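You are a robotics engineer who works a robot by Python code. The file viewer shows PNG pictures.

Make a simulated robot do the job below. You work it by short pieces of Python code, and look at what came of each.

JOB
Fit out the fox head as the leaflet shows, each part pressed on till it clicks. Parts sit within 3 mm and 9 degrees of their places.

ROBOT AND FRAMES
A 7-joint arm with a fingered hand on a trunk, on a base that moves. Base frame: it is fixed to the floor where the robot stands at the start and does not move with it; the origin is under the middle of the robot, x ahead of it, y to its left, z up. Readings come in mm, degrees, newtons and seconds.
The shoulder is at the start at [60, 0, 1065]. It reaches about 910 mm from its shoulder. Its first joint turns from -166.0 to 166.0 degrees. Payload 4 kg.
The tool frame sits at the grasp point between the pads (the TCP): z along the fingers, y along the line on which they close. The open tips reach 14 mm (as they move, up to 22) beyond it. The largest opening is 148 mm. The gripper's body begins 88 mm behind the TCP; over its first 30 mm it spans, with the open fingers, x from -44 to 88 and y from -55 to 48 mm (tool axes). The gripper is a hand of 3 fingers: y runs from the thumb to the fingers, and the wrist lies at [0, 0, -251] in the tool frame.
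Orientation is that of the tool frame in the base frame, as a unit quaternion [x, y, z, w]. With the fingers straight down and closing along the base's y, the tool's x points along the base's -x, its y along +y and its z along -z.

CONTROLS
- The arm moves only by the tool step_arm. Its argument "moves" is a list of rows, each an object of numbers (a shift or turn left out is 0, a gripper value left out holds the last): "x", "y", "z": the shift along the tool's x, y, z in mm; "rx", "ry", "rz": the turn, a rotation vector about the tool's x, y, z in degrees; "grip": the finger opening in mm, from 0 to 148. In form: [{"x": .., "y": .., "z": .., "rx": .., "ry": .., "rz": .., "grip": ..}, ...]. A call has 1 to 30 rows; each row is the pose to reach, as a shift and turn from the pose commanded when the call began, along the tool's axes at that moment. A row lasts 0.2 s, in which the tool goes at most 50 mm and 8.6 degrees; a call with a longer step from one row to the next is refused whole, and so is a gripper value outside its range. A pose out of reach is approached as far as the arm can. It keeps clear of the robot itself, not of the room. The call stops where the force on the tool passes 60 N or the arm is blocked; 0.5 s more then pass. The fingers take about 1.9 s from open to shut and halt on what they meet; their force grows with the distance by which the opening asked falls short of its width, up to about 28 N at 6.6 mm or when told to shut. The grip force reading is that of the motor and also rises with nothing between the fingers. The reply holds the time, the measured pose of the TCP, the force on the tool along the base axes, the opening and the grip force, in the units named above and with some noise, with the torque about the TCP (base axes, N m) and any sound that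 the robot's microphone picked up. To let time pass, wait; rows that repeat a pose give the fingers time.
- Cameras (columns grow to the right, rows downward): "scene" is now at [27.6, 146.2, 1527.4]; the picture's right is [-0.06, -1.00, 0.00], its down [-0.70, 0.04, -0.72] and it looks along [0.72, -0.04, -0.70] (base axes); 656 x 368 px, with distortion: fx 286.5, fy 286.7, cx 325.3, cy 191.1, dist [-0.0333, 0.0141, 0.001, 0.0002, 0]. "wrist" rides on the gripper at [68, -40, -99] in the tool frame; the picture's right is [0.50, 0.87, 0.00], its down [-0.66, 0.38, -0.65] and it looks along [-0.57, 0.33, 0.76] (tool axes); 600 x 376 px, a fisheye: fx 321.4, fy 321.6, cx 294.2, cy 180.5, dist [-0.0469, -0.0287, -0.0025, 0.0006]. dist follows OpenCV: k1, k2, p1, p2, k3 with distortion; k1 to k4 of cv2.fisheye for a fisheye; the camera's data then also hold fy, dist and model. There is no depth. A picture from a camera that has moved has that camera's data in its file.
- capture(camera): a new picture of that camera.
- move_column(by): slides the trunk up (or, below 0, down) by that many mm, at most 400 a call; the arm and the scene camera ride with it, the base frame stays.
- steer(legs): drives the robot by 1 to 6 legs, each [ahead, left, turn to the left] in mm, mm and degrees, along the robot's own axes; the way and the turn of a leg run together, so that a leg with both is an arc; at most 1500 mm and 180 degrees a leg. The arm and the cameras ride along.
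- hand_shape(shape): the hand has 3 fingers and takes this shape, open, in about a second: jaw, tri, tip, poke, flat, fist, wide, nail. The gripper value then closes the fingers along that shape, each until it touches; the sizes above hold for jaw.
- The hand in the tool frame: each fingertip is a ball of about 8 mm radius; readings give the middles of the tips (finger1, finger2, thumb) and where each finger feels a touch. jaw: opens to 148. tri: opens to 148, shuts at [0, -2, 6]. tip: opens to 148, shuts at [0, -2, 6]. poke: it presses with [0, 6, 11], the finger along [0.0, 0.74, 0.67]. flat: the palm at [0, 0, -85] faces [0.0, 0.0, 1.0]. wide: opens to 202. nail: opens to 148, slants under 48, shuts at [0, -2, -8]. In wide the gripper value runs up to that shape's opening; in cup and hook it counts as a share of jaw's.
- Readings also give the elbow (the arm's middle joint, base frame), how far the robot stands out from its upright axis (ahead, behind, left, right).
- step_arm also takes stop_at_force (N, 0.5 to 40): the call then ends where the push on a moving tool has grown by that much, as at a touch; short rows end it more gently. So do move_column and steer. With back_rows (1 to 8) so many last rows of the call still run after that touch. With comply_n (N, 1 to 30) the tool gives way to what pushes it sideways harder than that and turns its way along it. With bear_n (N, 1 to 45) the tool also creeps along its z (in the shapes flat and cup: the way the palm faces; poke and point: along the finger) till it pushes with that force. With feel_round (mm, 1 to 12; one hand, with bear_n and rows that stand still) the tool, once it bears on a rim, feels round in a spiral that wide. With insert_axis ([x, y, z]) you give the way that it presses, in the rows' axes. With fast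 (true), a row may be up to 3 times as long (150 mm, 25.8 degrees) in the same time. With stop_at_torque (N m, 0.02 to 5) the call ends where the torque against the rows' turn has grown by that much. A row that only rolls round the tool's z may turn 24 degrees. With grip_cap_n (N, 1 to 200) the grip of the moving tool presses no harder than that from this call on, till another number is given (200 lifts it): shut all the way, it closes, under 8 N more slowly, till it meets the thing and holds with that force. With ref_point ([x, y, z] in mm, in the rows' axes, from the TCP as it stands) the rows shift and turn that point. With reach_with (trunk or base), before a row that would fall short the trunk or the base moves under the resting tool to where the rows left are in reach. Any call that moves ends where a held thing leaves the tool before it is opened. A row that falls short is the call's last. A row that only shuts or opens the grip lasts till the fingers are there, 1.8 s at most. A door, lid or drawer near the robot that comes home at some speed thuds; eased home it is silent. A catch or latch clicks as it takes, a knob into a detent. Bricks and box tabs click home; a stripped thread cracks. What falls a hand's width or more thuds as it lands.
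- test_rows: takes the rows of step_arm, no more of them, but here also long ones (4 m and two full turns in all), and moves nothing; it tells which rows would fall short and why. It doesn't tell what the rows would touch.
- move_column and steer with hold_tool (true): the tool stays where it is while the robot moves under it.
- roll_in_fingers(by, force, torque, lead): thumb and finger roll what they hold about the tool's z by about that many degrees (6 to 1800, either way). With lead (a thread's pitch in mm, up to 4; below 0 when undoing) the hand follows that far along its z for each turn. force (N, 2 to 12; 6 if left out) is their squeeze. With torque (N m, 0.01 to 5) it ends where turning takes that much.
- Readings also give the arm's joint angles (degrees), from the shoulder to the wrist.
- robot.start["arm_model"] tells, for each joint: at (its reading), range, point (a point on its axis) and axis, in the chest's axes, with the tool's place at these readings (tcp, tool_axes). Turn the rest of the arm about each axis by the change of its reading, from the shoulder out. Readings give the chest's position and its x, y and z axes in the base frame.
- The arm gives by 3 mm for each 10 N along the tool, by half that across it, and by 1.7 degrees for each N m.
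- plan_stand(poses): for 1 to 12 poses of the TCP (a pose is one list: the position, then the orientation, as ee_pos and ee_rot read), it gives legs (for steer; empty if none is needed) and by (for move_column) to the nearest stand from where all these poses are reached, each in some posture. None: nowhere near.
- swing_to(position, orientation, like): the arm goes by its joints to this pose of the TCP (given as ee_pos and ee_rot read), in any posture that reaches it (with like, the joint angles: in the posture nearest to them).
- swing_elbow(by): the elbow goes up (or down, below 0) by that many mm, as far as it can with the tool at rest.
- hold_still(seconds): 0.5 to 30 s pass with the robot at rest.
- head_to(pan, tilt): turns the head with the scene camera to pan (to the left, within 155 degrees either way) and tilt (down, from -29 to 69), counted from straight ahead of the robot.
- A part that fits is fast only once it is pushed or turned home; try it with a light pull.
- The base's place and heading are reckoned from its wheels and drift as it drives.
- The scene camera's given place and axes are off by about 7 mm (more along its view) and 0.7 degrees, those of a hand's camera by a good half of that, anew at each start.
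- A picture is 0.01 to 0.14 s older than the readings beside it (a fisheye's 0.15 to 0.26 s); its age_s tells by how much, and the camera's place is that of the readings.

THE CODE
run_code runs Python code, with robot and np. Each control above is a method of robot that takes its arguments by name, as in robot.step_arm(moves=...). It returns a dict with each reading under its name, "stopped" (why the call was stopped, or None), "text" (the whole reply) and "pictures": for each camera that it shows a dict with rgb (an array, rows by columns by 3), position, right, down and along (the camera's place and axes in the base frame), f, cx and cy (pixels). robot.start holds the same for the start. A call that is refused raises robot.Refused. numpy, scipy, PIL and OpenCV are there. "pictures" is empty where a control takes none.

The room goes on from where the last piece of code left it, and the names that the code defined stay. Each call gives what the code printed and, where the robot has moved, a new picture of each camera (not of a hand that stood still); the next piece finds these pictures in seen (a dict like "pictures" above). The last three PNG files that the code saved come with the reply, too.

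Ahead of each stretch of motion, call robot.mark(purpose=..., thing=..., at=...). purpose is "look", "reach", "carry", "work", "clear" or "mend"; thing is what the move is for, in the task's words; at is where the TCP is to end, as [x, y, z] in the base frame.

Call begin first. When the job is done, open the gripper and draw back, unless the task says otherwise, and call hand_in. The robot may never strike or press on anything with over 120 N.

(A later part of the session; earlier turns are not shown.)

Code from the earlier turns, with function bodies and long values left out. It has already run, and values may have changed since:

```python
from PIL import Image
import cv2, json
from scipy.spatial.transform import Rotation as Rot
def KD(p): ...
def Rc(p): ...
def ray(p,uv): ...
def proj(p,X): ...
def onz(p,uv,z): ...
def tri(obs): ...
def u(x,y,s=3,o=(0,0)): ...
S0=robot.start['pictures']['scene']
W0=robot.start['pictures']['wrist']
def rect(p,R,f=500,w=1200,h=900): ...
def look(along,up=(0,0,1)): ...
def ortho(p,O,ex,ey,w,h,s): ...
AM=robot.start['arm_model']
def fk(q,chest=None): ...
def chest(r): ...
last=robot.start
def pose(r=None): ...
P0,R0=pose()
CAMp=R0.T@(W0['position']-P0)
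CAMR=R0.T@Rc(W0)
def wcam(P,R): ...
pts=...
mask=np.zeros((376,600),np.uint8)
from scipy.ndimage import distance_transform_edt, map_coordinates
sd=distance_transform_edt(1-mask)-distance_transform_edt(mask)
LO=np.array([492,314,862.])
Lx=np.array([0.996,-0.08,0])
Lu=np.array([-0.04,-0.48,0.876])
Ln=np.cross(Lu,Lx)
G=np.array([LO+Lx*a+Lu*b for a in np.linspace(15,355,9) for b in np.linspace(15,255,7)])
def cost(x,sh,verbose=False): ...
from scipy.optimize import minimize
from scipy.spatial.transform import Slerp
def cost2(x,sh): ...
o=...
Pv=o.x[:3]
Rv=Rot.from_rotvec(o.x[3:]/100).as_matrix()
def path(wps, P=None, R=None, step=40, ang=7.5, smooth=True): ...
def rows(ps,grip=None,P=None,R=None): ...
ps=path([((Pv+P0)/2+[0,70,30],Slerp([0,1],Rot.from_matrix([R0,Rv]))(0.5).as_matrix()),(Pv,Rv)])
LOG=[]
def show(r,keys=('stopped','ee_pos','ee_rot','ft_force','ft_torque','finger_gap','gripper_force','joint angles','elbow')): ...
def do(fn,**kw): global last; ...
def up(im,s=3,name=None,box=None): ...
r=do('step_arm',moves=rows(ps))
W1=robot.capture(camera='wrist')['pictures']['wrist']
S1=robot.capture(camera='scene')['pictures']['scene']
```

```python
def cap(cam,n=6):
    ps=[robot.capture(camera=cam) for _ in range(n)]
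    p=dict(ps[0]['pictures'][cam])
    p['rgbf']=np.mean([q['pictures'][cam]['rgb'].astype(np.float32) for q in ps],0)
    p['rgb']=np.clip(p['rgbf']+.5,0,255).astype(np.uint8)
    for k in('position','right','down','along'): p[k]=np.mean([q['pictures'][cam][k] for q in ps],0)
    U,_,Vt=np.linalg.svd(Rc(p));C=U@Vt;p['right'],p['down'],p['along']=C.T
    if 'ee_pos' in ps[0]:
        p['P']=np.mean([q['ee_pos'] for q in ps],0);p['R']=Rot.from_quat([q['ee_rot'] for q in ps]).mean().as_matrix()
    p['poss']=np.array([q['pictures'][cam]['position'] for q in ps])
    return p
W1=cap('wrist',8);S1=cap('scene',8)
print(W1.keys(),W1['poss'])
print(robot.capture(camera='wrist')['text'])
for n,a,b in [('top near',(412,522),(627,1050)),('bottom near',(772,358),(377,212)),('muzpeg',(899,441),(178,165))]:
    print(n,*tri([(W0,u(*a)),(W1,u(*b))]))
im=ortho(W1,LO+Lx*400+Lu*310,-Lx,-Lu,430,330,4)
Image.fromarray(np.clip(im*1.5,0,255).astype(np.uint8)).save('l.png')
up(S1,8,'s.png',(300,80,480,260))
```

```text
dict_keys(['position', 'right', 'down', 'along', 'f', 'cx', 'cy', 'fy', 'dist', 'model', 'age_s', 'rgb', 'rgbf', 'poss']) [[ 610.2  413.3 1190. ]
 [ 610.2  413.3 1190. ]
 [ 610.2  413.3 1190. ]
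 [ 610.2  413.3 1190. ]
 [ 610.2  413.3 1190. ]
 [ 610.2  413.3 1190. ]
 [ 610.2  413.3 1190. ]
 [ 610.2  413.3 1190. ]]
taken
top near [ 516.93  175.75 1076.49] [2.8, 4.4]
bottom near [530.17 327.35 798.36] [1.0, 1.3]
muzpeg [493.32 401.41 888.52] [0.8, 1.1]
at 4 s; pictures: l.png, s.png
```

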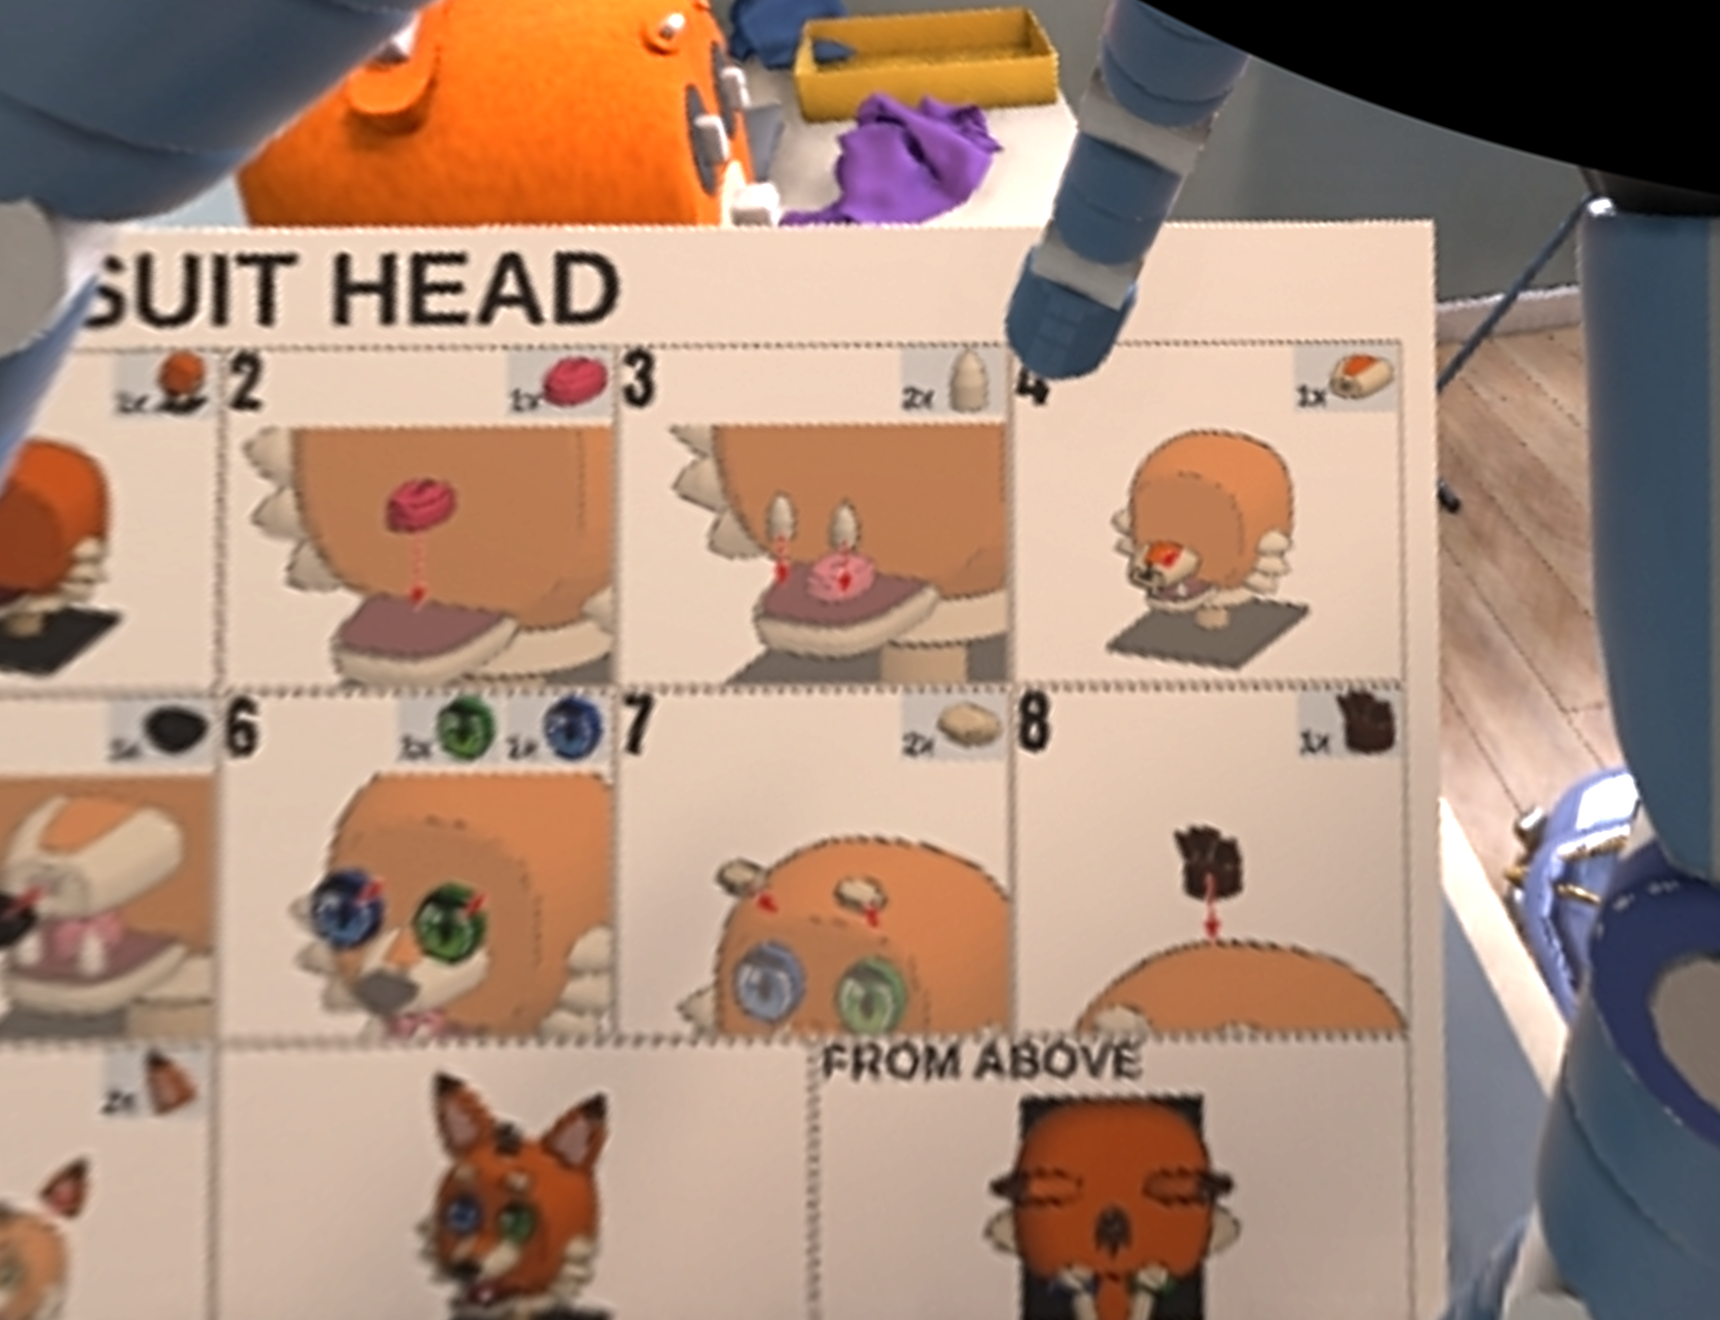

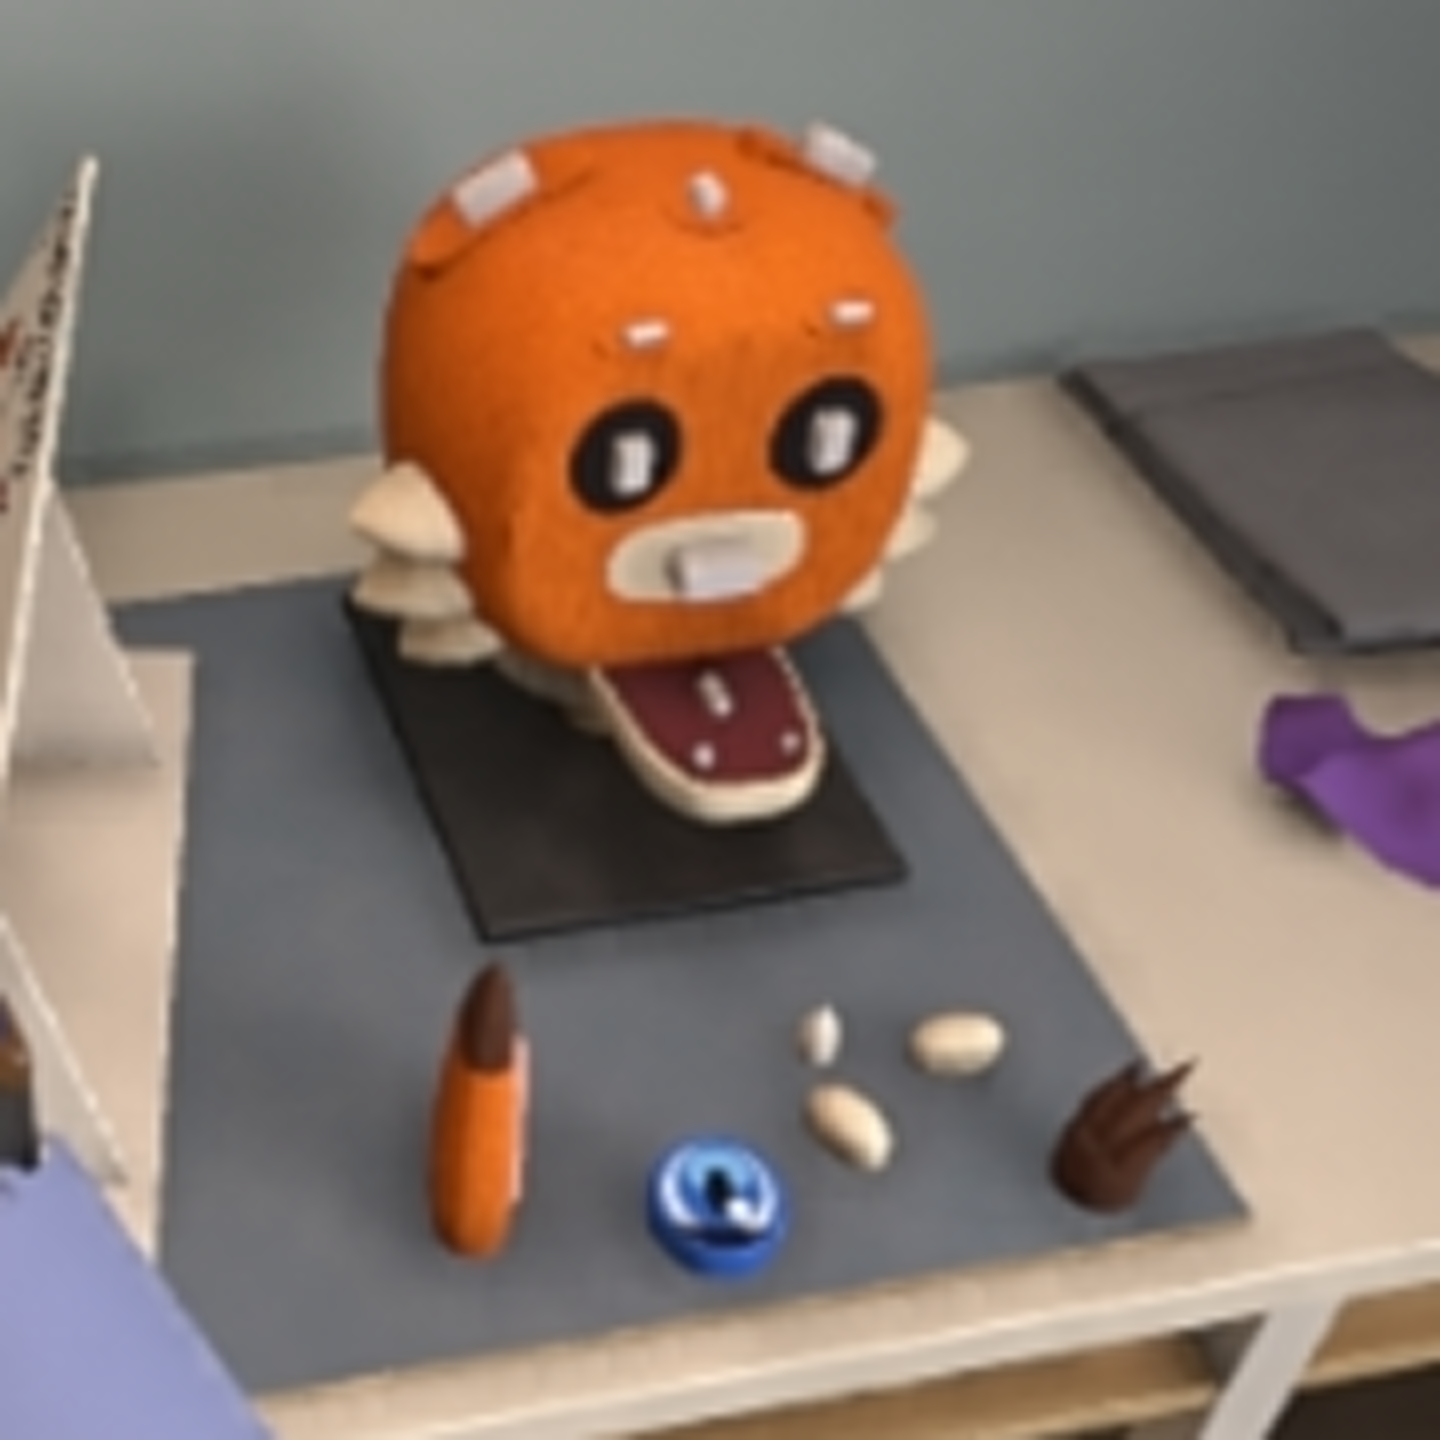

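```python
LO=np.array([530,327,800.]);Lt=np.array([517,176,1076.5]);Lu=(Lt-LO)/np.linalg.norm(Lt-LO);Lx=np.array([0.996,-0.085,0]);Lx-=Lu*(Lx@Lu)
im=ortho(W1,LO+Lx*440+Lu*230,-Lx,-Lu,450,240,4.2)
Image.fromarray(np.clip(im*1.5,0,255).astype(np.uint8)).save('l.png')
a=up(W0,8,None,(215,90,335,270));b=up(S0,9,None,(190,140,280,300))
Image.fromarray(np.hstack([a,b])).save('a.png')
```

```text
at 4 s; pictures: l.png, a.png
```

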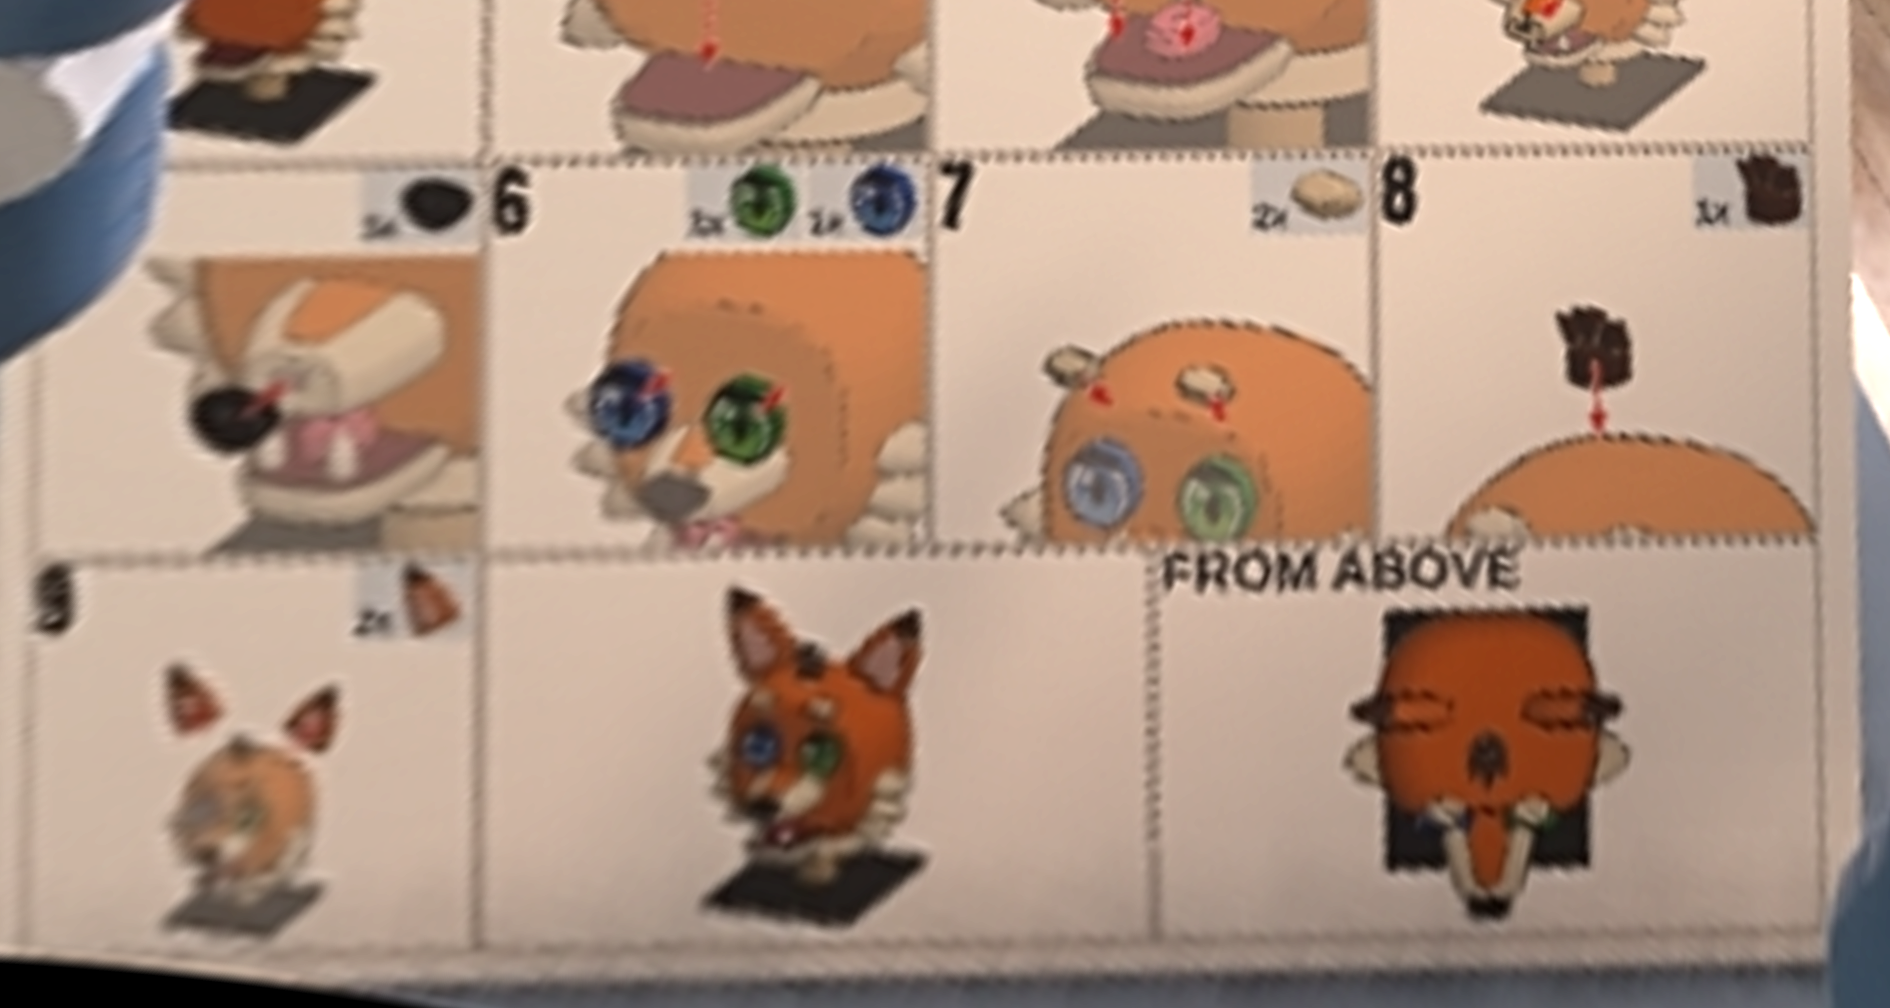

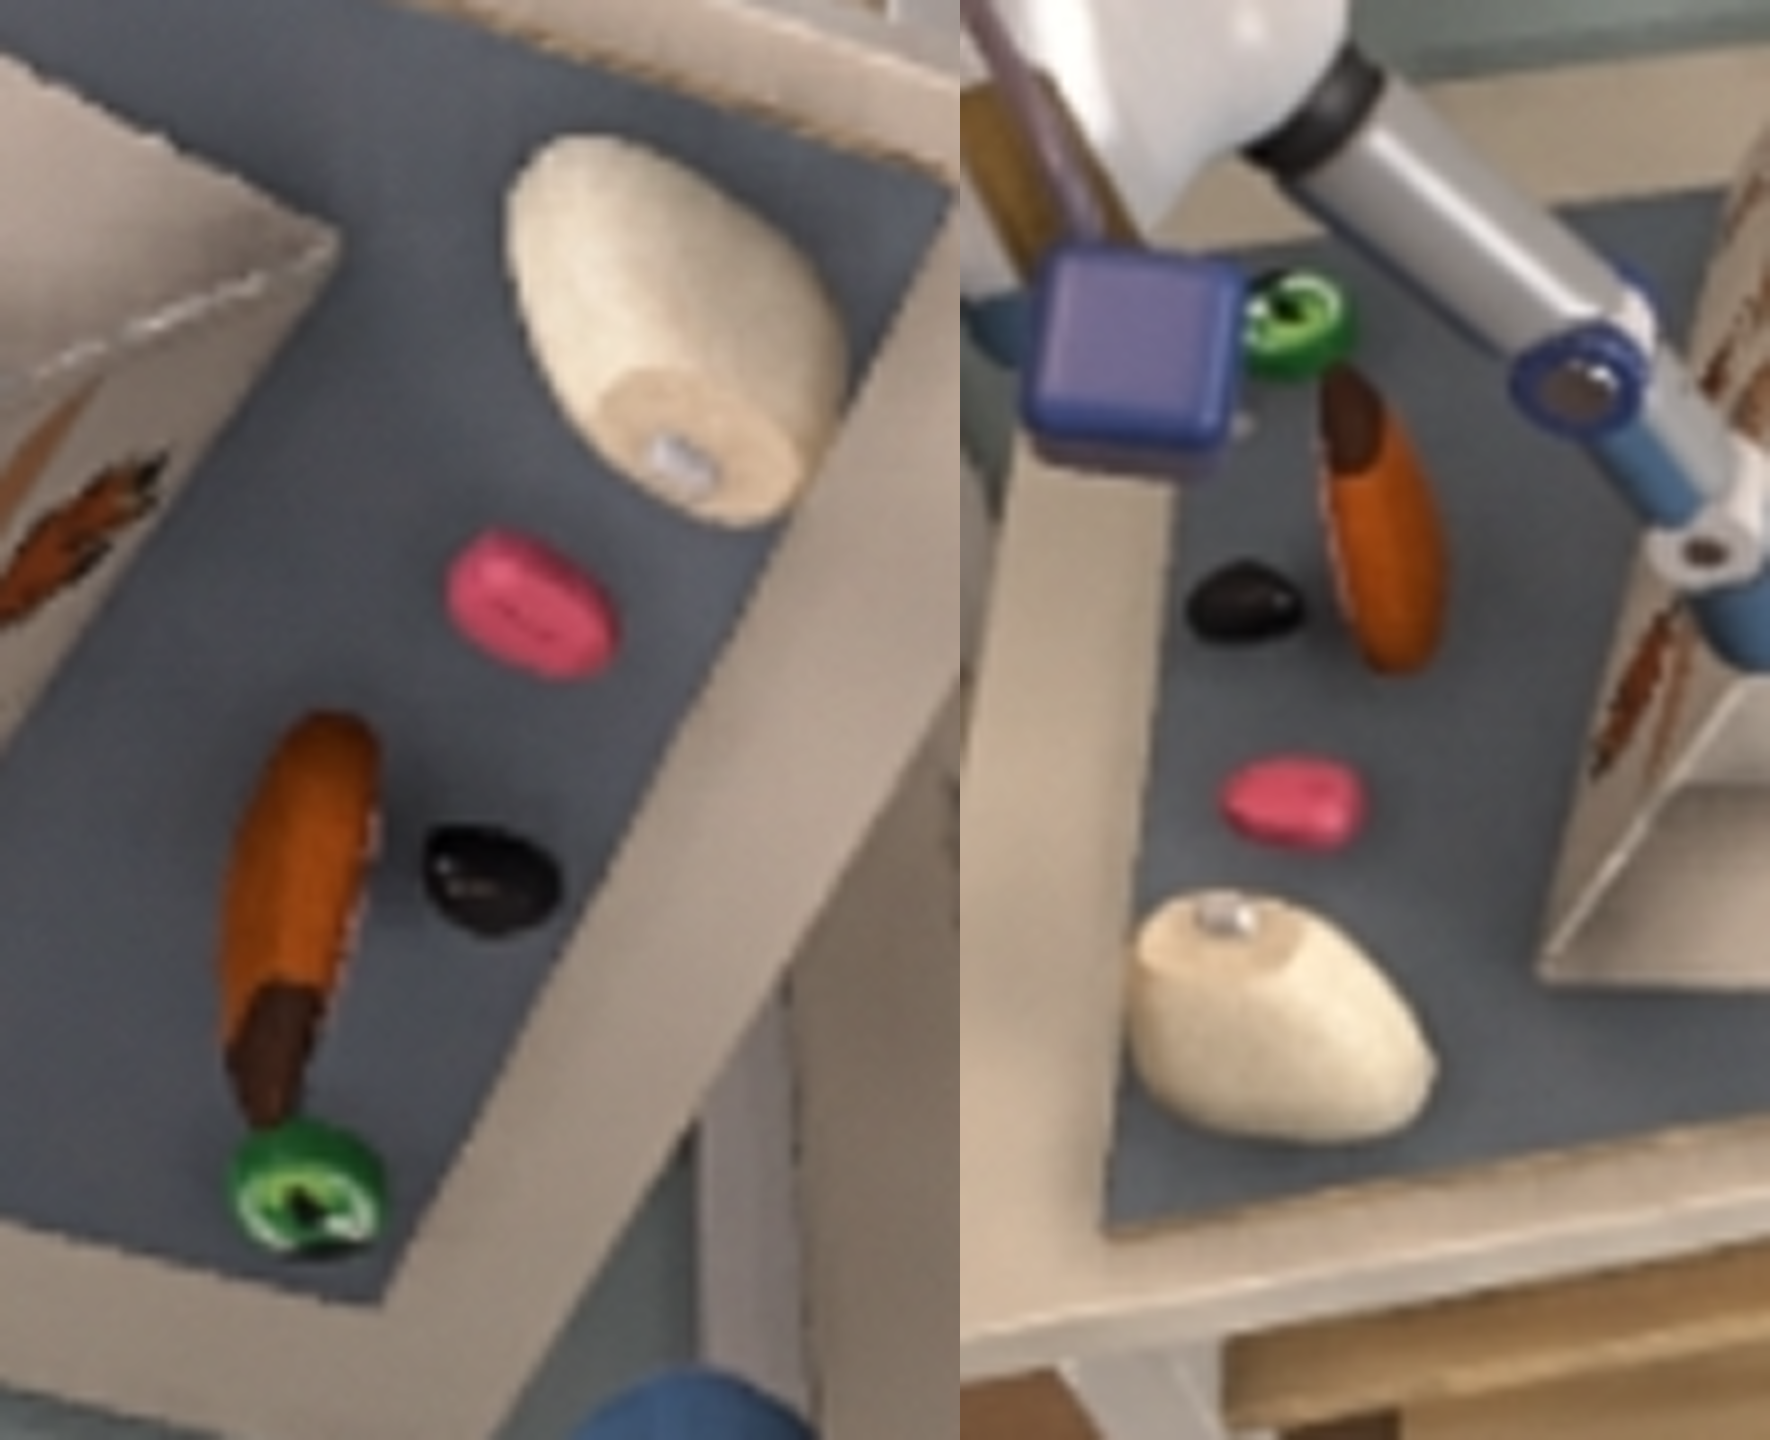

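```python
z=800
s8=lambda x,y:u(x,y,8,(300,80))
for n,a in [('earR base',(478,1255)),('blue',(718,1215)),('brow1',(850,1128)),('brow2',(958,1043)),('tooth',(820,1050)),('tuft',(1095,1175)),('plateFL',(485,940)),('plateFR',(908,878)),('plateBL',(343,598)),('matNR',(1250,1215))]:
    print(n,onz(S1,s8(*a),z+3))
for n,a,b in [('tcorner',(541,868),(1106,330)),('mat',(618,831),(1003,341)),('lf1',(765,745),(772,358)),('lf2',(957,751),(518,221)),('pink',(681,687),(845,497)),('black',(665,621),(829,599)),('green',(682,527),(760,715)),('earL',(715,640),(772,540))]:
    print(n,onz(S0,u(*a),z+5),onz(W0,u(*b),z+5))
X=onz(S0,u(1245-960,425,9,(190,140)),812);print('speck',X,proj(W0,X)*3,proj(W1,X))
for n,a,b,c in [('eyeL',(632,462),(103,603),(1258,845)),('eyeR',(830,440),(35,568),(1255,893)),('muz',(725,570),(97,527),(1195,815)),('browL',(645,333),(74,661),(1318,903)),('browR',(852,312),(8,624),(1312,945)),('tuft',(708,192),(45,716),(1413,902))]:
    print(n,*tri([(S1,s8(*a)),(W0,u(*b)),(W1,u(*c))]))
for n,a,b in [('tongue',(716,693),(122,465)),('toothR',(791,741),(103,435)),('earL',(495,188),(128,771)),('earR',(840,152),(10,702))]:
    print(n,*tri([(S1,s8(*a)),(W0,u(*b))]))
print(onz(S1,u(1972,612),800),onz(S1,u(1400,722),800),onz(S1,u(1720,333),800),onz(S1,u(930,420),800),onz(S1,u(1268,945),0),onz(S1,u(738,1060),0))
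up(W0,8,'a.png',(0,30,130,270))
```

```text
earR base [562.76   9.95 803.  ]
blue [576.72 -87.9  803.  ]
brow1 [ 617.85 -151.84  803.  ]
brow2 [ 661.49 -210.02  803.  ]
tooth [ 660.89 -150.1   803.  ]
tuft [ 587.83 -244.84  803.  ]
plateFL [733.81 -17.4  803.  ]
plateFR [ 762.55 -216.59  803.  ]
plateBL [986.88  20.7  803.  ]
matNR [ 564.29 -300.22  803.  ]
tcorner [413.56 517.02 805.  ] [397.97 501.15 805.  ]
mat [447.22 456.08 805.  ] [440.86 448.06 805.  ]
lf1 [535.96 330.55 805.  ] [527.34 324.62 805.  ]
lf2 [518.39 138.39 805.  ] [512.24 133.24 805.  ]
pink [614.96 429.13 805.  ] [605.13 421.7  805.  ]
black [712.67 465.76 805.  ] [701.51 459.65 805.  ]
green [877.3  477.41 805.  ] [863.77 473.95 805.  ]
earL [680.26 403.48 805.  ] [668.64 393.69 805.  ]
speck [805.97 483.28 812.  ] [795.81 688.19] [ 304.84 -104.27]
eyeL [ 785.61  -65.93 1022.65] [1.4, 0.5, 2.5]
eyeR [ 795.86 -148.3  1023.21] [1.4, 0.7, 1.5]
muz [ 782.87 -110.28  968.73] [0.9, 0.0, 1.5]
browL [ 793.56  -66.31 1073.59] [1.0, 0.8, 1.5]
browR [ 805.84 -149.57 1074.82] [1.4, 0.6, 1.6]
tuft [ 852.55  -98.9  1101.88] [1.2, 0.7, 1.7]
tongue [ 743.42 -102.69  933.86] [0.3, 0.5]
toothR [ 732.04 -132.64  921.8 ] [1.6, 2.4]
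earL [ 867.15  -15.69 1094.79] [0.2, 0.2]
earR [ 881.22 -157.74 1100.32] [0.3, 0.4]
[  646.54 -1068.13   800.  ] [ 530.56 -321.88  800.  ] [ 1308.1  -1229.71   800.  ] [1106.81  155.68  800.  ] [ 624.7  -405.16    0.  ] [489.48 508.56   0.  ]
at 4 s; pictures: a.png
```

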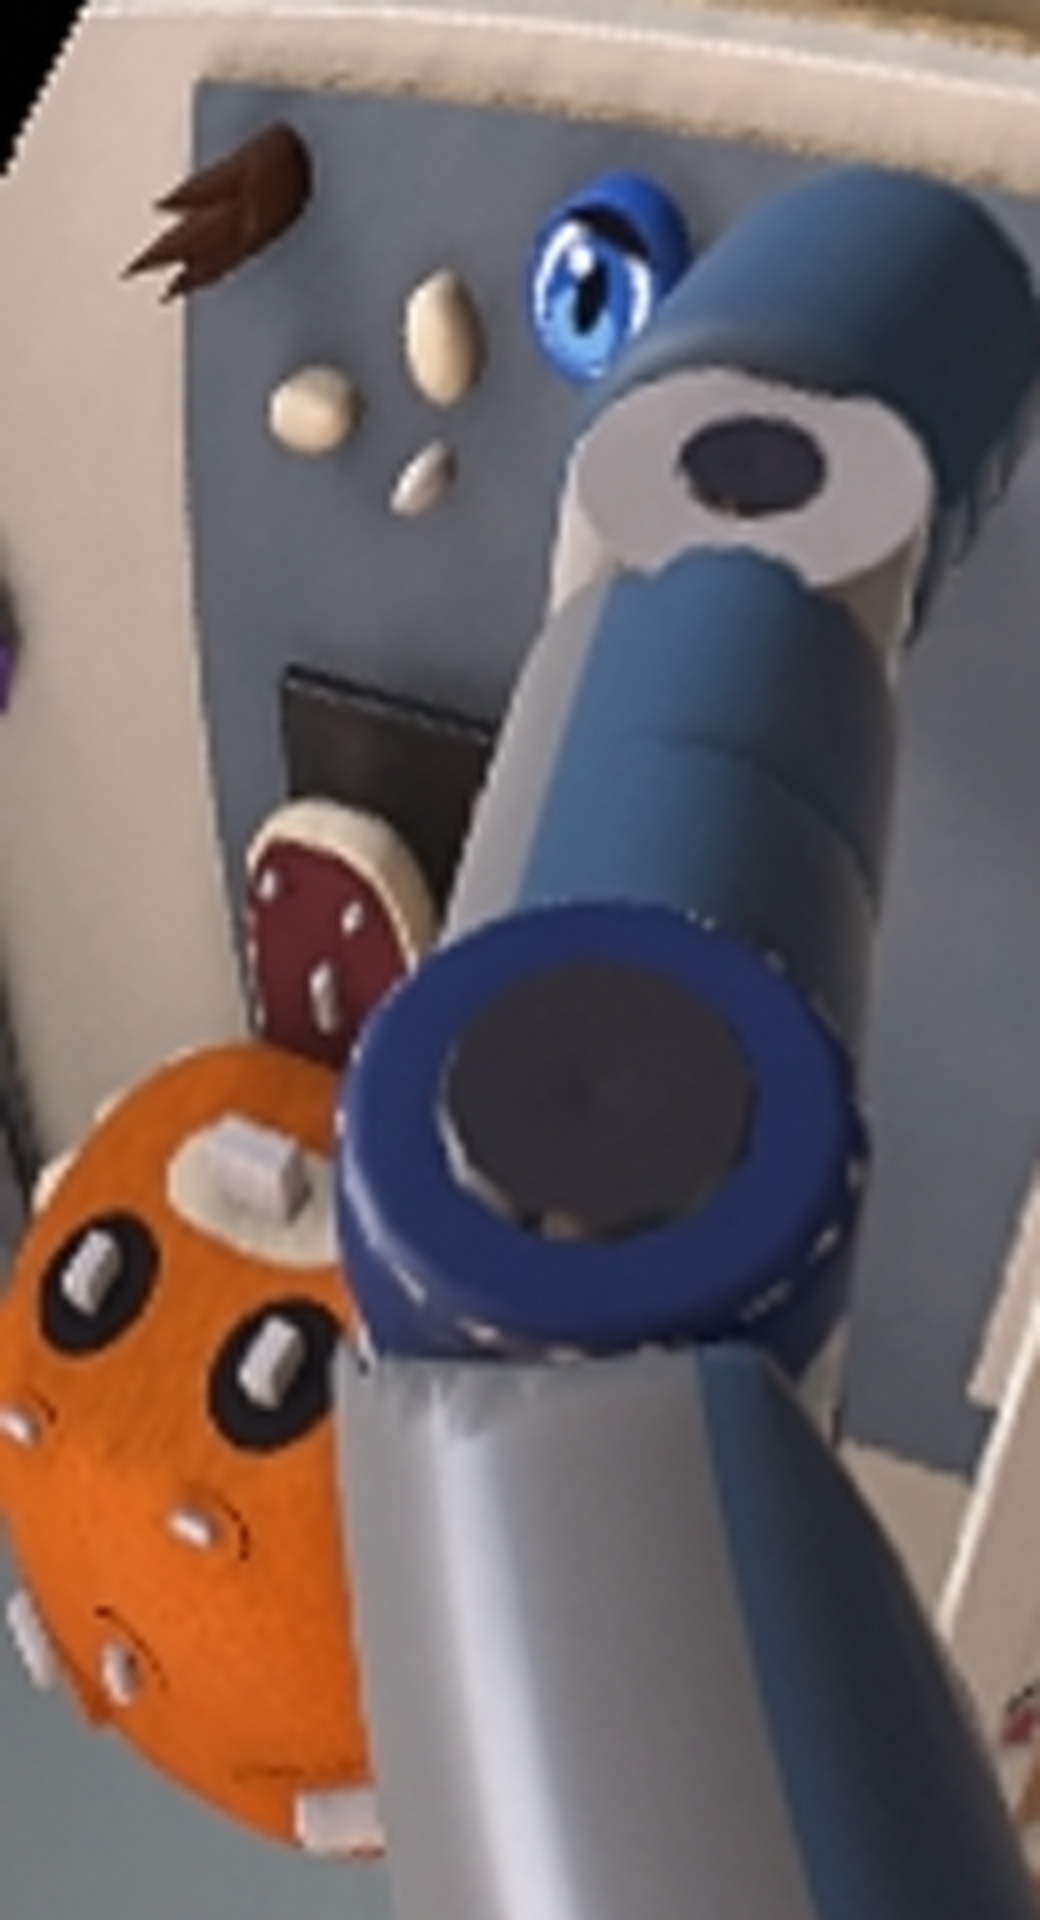

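```python
robot.mark(purpose='reach',thing='tongue',at=[755,487,1094])
r=do('steer',legs=[[186,54,8.5]]);show(r);print(r['text'])
W2=cap('wrist',6);S2=cap('scene',6)
up(W2,3,'w.png');up(S2,3,'s.png')
```

```text
{'stopped': None, 'ee_pos': [748.4, 491.7, 1095.1], 'ee_rot': [0.868, 0.456, 0.176, 0.091], 'ft_force': [0.1, 0.2, 0.4], 'ft_torque': [-0.02, 0.01, 0.0], 'finger_gap': 147.7, 'gripper_force': 0.1, 'joint angles': [-52.5, 49.8, -45.6, 43.2, 21.0, 76.6, 67.5], 'elbow': [395.1, 304.7, 1262.7]}
time_s: 6.4
ee_pos: [748.4, 491.7, 1095.1]
ee_rot: [0.868, 0.456, 0.176, 0.091]
ft_force: [0.1, 0.2, 0.4]
ft_torque: [-0.02, 0.01, 0.0]
finger_gap: 147.7
gripper_force: 0.1
shape: jaw
fingertips: [[71.4, 41.6, 6.2], [-70.9, 41.3, 5.9], [0.0, -82.1, 6.5]]
joint angles: [-52.5, 49.8, -45.6, 43.2, 21.0, 76.6, 67.5]
elbow: [395.1, 304.7, 1262.7]
trunk travel left (down, up): [-500.0, 90.0]
robot x, y, heading: [180.1, 68.2, 9.3]
stands out: [716.0, 325.0, 443.0, 303.0]
chest position: [180.8, 67.7, 1065.1]
chest axes: [[0.9874, 0.1581, 0.0002], [-0.1581, 0.9874, -0.0001], [-0.0002, 0.0001, 1.0]]
head pan, tilt: [-3.2, 44.2]
at 6 s; pictures: scene, wrist, w.png, s.png
```

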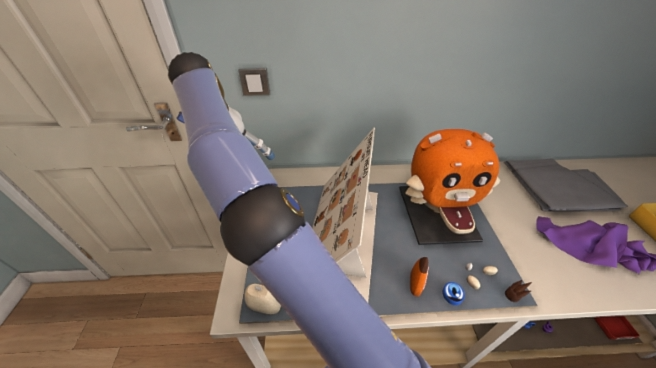

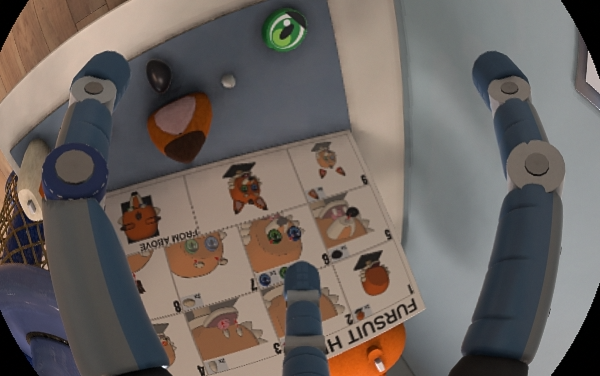

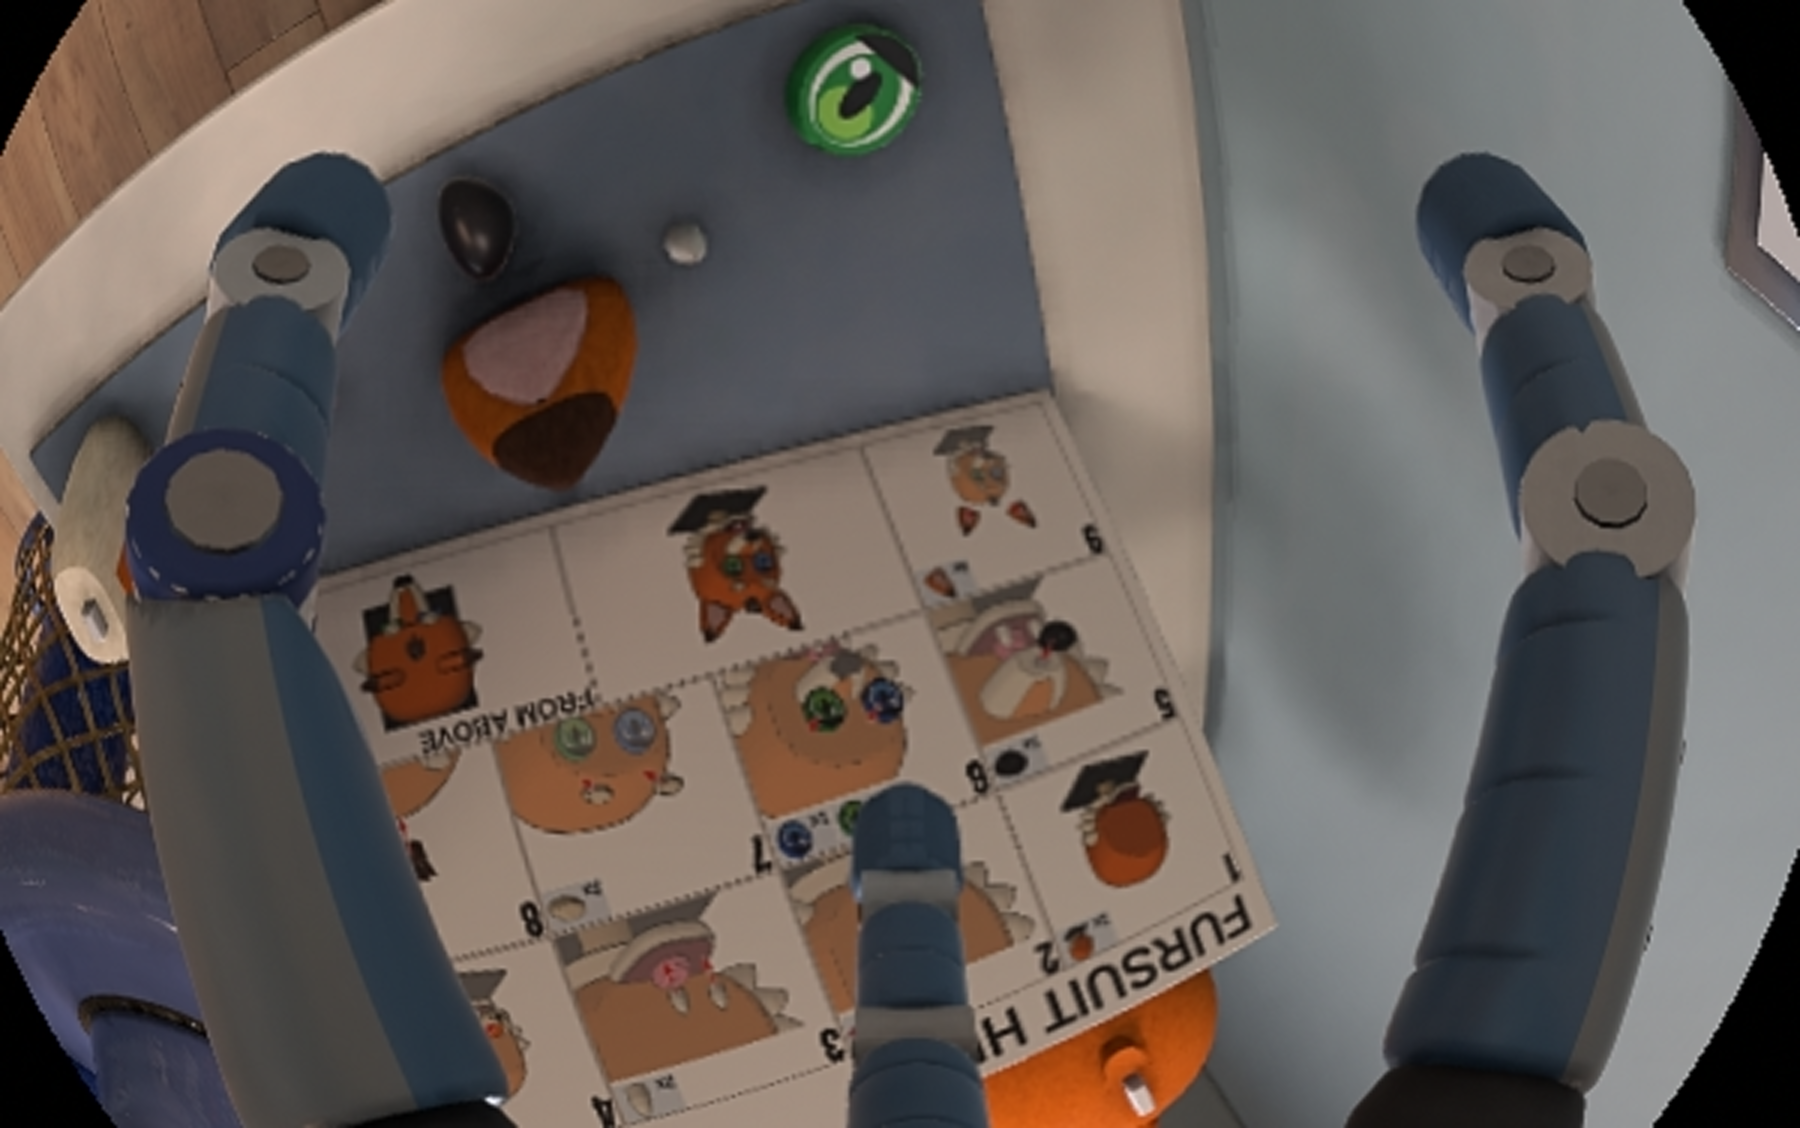

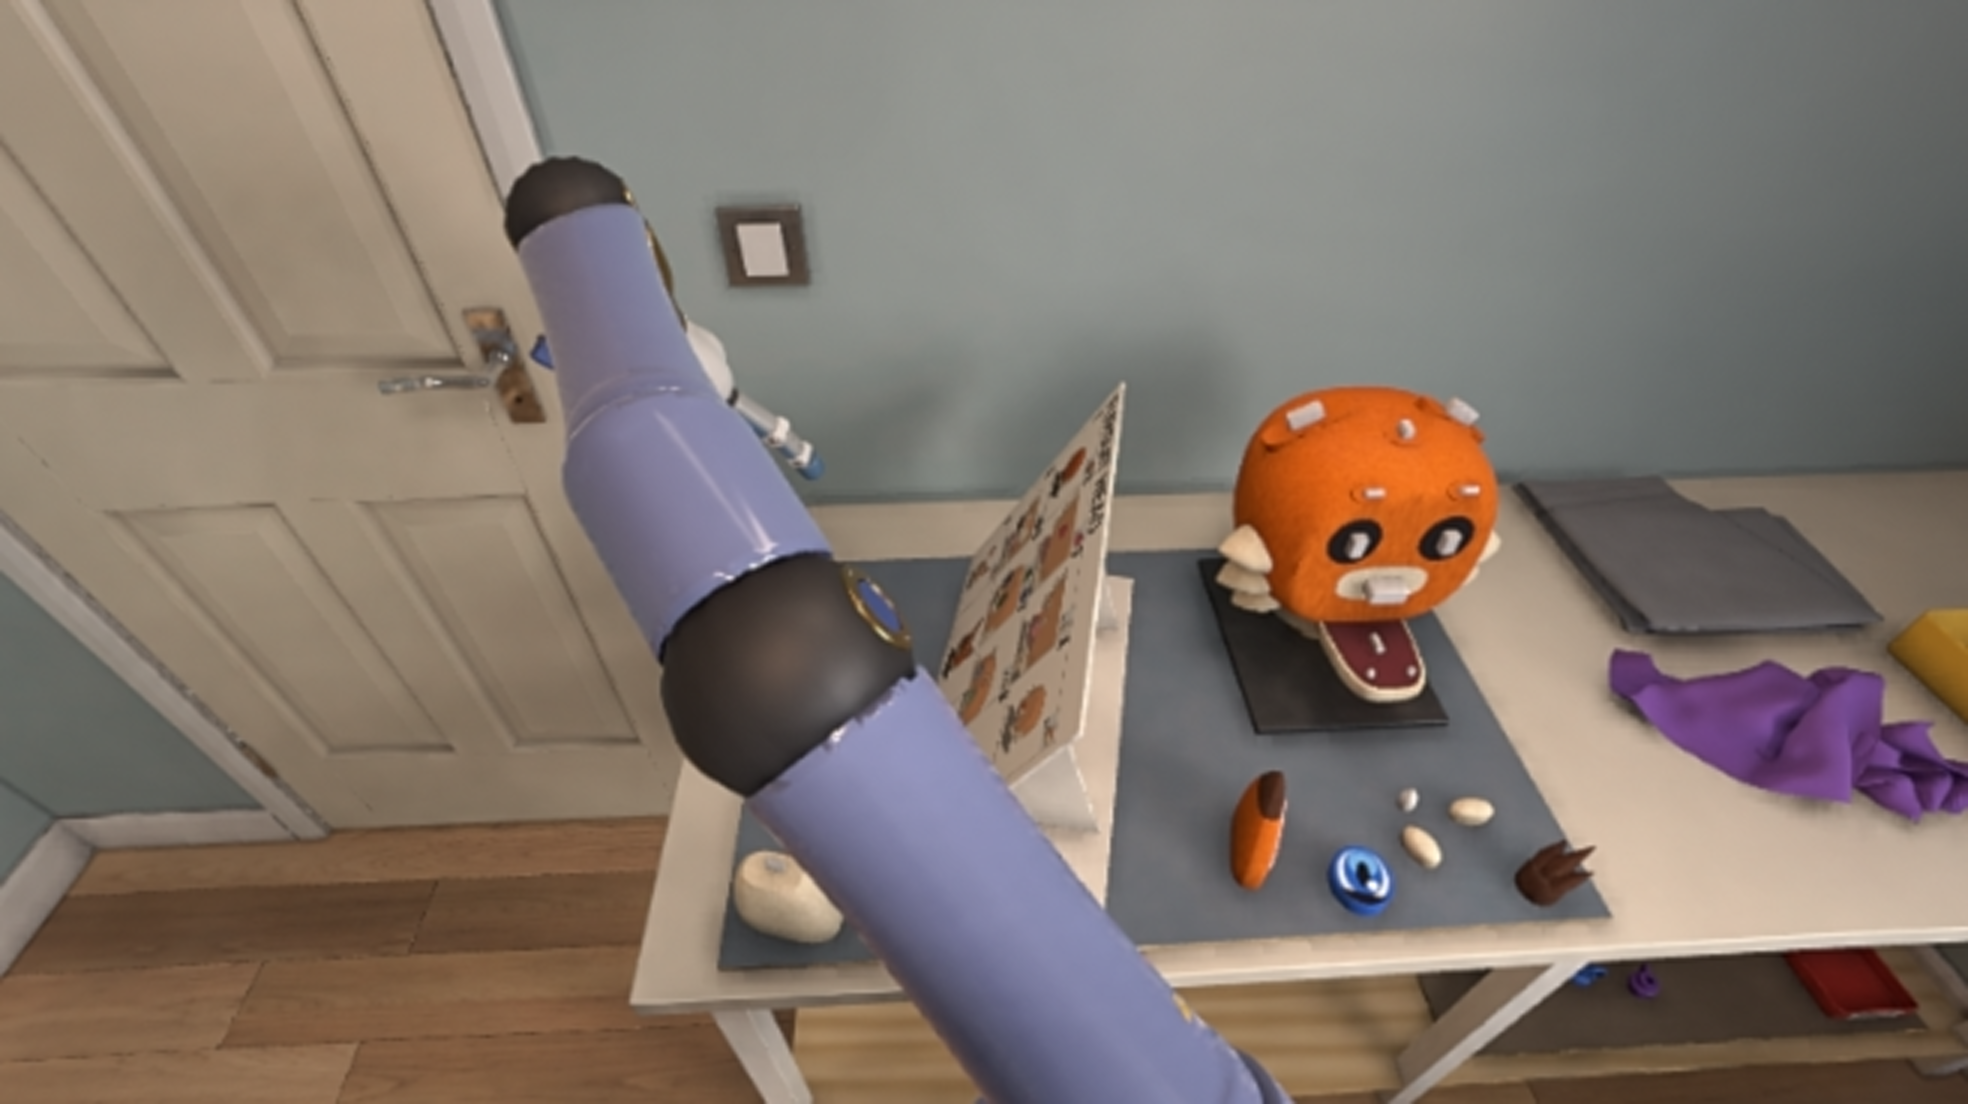

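```python
for k in ('R',):
    pass
for p,r in ((W0,robot.start),(W1,LOG[0][1]),(W2,LOG[1][1])):
    P,R=pose(r);print(R.T@(p['position']-P),np.degrees(Rot.from_matrix((R.T@Rc(p))@CAMR.T).as_rotvec()))
def sph(c,C,rad,n=60):
    d=np.array(C,float)-c['position'];L=np.linalg.norm(d);d/=L
    a=np.cross(d,[0.3,0.5,0.8]);a/=np.linalg.norm(a);b=np.cross(d,a);t=np.linspace(0,2*np.pi,n)
    s=rad/L;return c['position']+L*(np.sqrt(1-s*s)*d+s*(np.cos(t)[:,None]*a+np.sin(t)[:,None]*b))
def crop(p,cen,half=30,s=10,lines=(),pts=(),gain=1.0,grid=0):
    hx,hy=(half,half) if np.isscalar(half) else half
    x0,y0=int(round(cen[0]))-hx,int(round(cen[1]))-hy
    M=np.array([[1/s,0,x0+.5/s-.5],[0,1/s,y0+.5/s-.5]])
    src=p['rgbf'] if 'rgbf' in p else p['rgb'].astype(np.float32)
    im=cv2.warpAffine(src,M,(int(2*hx*s),int(2*hy*s)),flags=cv2.INTER_CUBIC|cv2.WARP_INVERSE_MAP)
    im=np.clip(im*gain,0,255).astype(np.uint8).copy()
    T=lambda uv:((np.array(uv)-[x0,y0]+.5)*s-.5)
    cols=[(0,255,0),(255,255,0),(0,255,255),(255,0,255),(255,0,0),(255,255,255)]
    for i,l in enumerate(lines):
        if isinstance(l,tuple): l,c=l
        else: c=cols[0]
        cv2.polylines(im,[(T(l)*16).astype(np.int32)],False,c,1,cv2.LINE_AA,4)
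    for q in pts: cv2.drawMarker(im,tuple(int(v) for v in np.round(T(q))),(0,255,255),cv2.MARKER_CROSS,9,1)
    if grid:
        for x in range(x0,x0+2*hx):
            if x%grid==0:
                X=int(T([x,0])[0]);cv2.line(im,(X,0),(X,8),(255,255,0),1);cv2.putText(im,str(x),(X-12,20),0,0.4,(255,255,0),1)
        for y in range(y0,y0+2*hy):
            if y%grid==0:
                Y=int(T([0,y])[1]);cv2.line(im,(0,Y),(8,Y),(255,255,0),1);cv2.putText(im,str(y),(10,Y+4),0,0.4,(255,255,0),1)
    return im
def save(ims,name,ncol=None):
    if isinstance(ims,np.ndarray): ims=[ims]
    ncol=ncol or len(ims);H=max(i.shape[0] for i in ims);W=max(i.shape[1] for i in ims)
    nr=(len(ims)+ncol-1)//ncol;o=np.zeros((H*nr,W*ncol,3),np.uint8)
    for k,i in enumerate(ims): o[k//ncol*H:k//ncol*H+i.shape[0],k%ncol*W:k%ncol*W+i.shape[1]]=i
    Image.fromarray(o).save(name)
ct=wcam(np.zeros(3),np.eye(3))
tips=np.array([[71.1,41.1,6.2],[-71.1,41.1,6.2],[0,-82.1,6.2]])
ims=[]
for p in (W2,W0):
  for t in tips:
    ims.append(crop(p,proj(ct,t),30,10,[proj(ct,sph(ct,t,8))],[proj(ct,t)],1.6,10))
save(ims,'a.png',3)
```

```text
[ 68.2  -40.2  -99.26] [-0.  0.  0.]
[  69.27  -38.68 -100.98] [ 0.04  0.07 -0.09]
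[  68.61  -39.41 -100.25] [-0.04  0.03  0.03]
at 6 s; pictures: a.png
```

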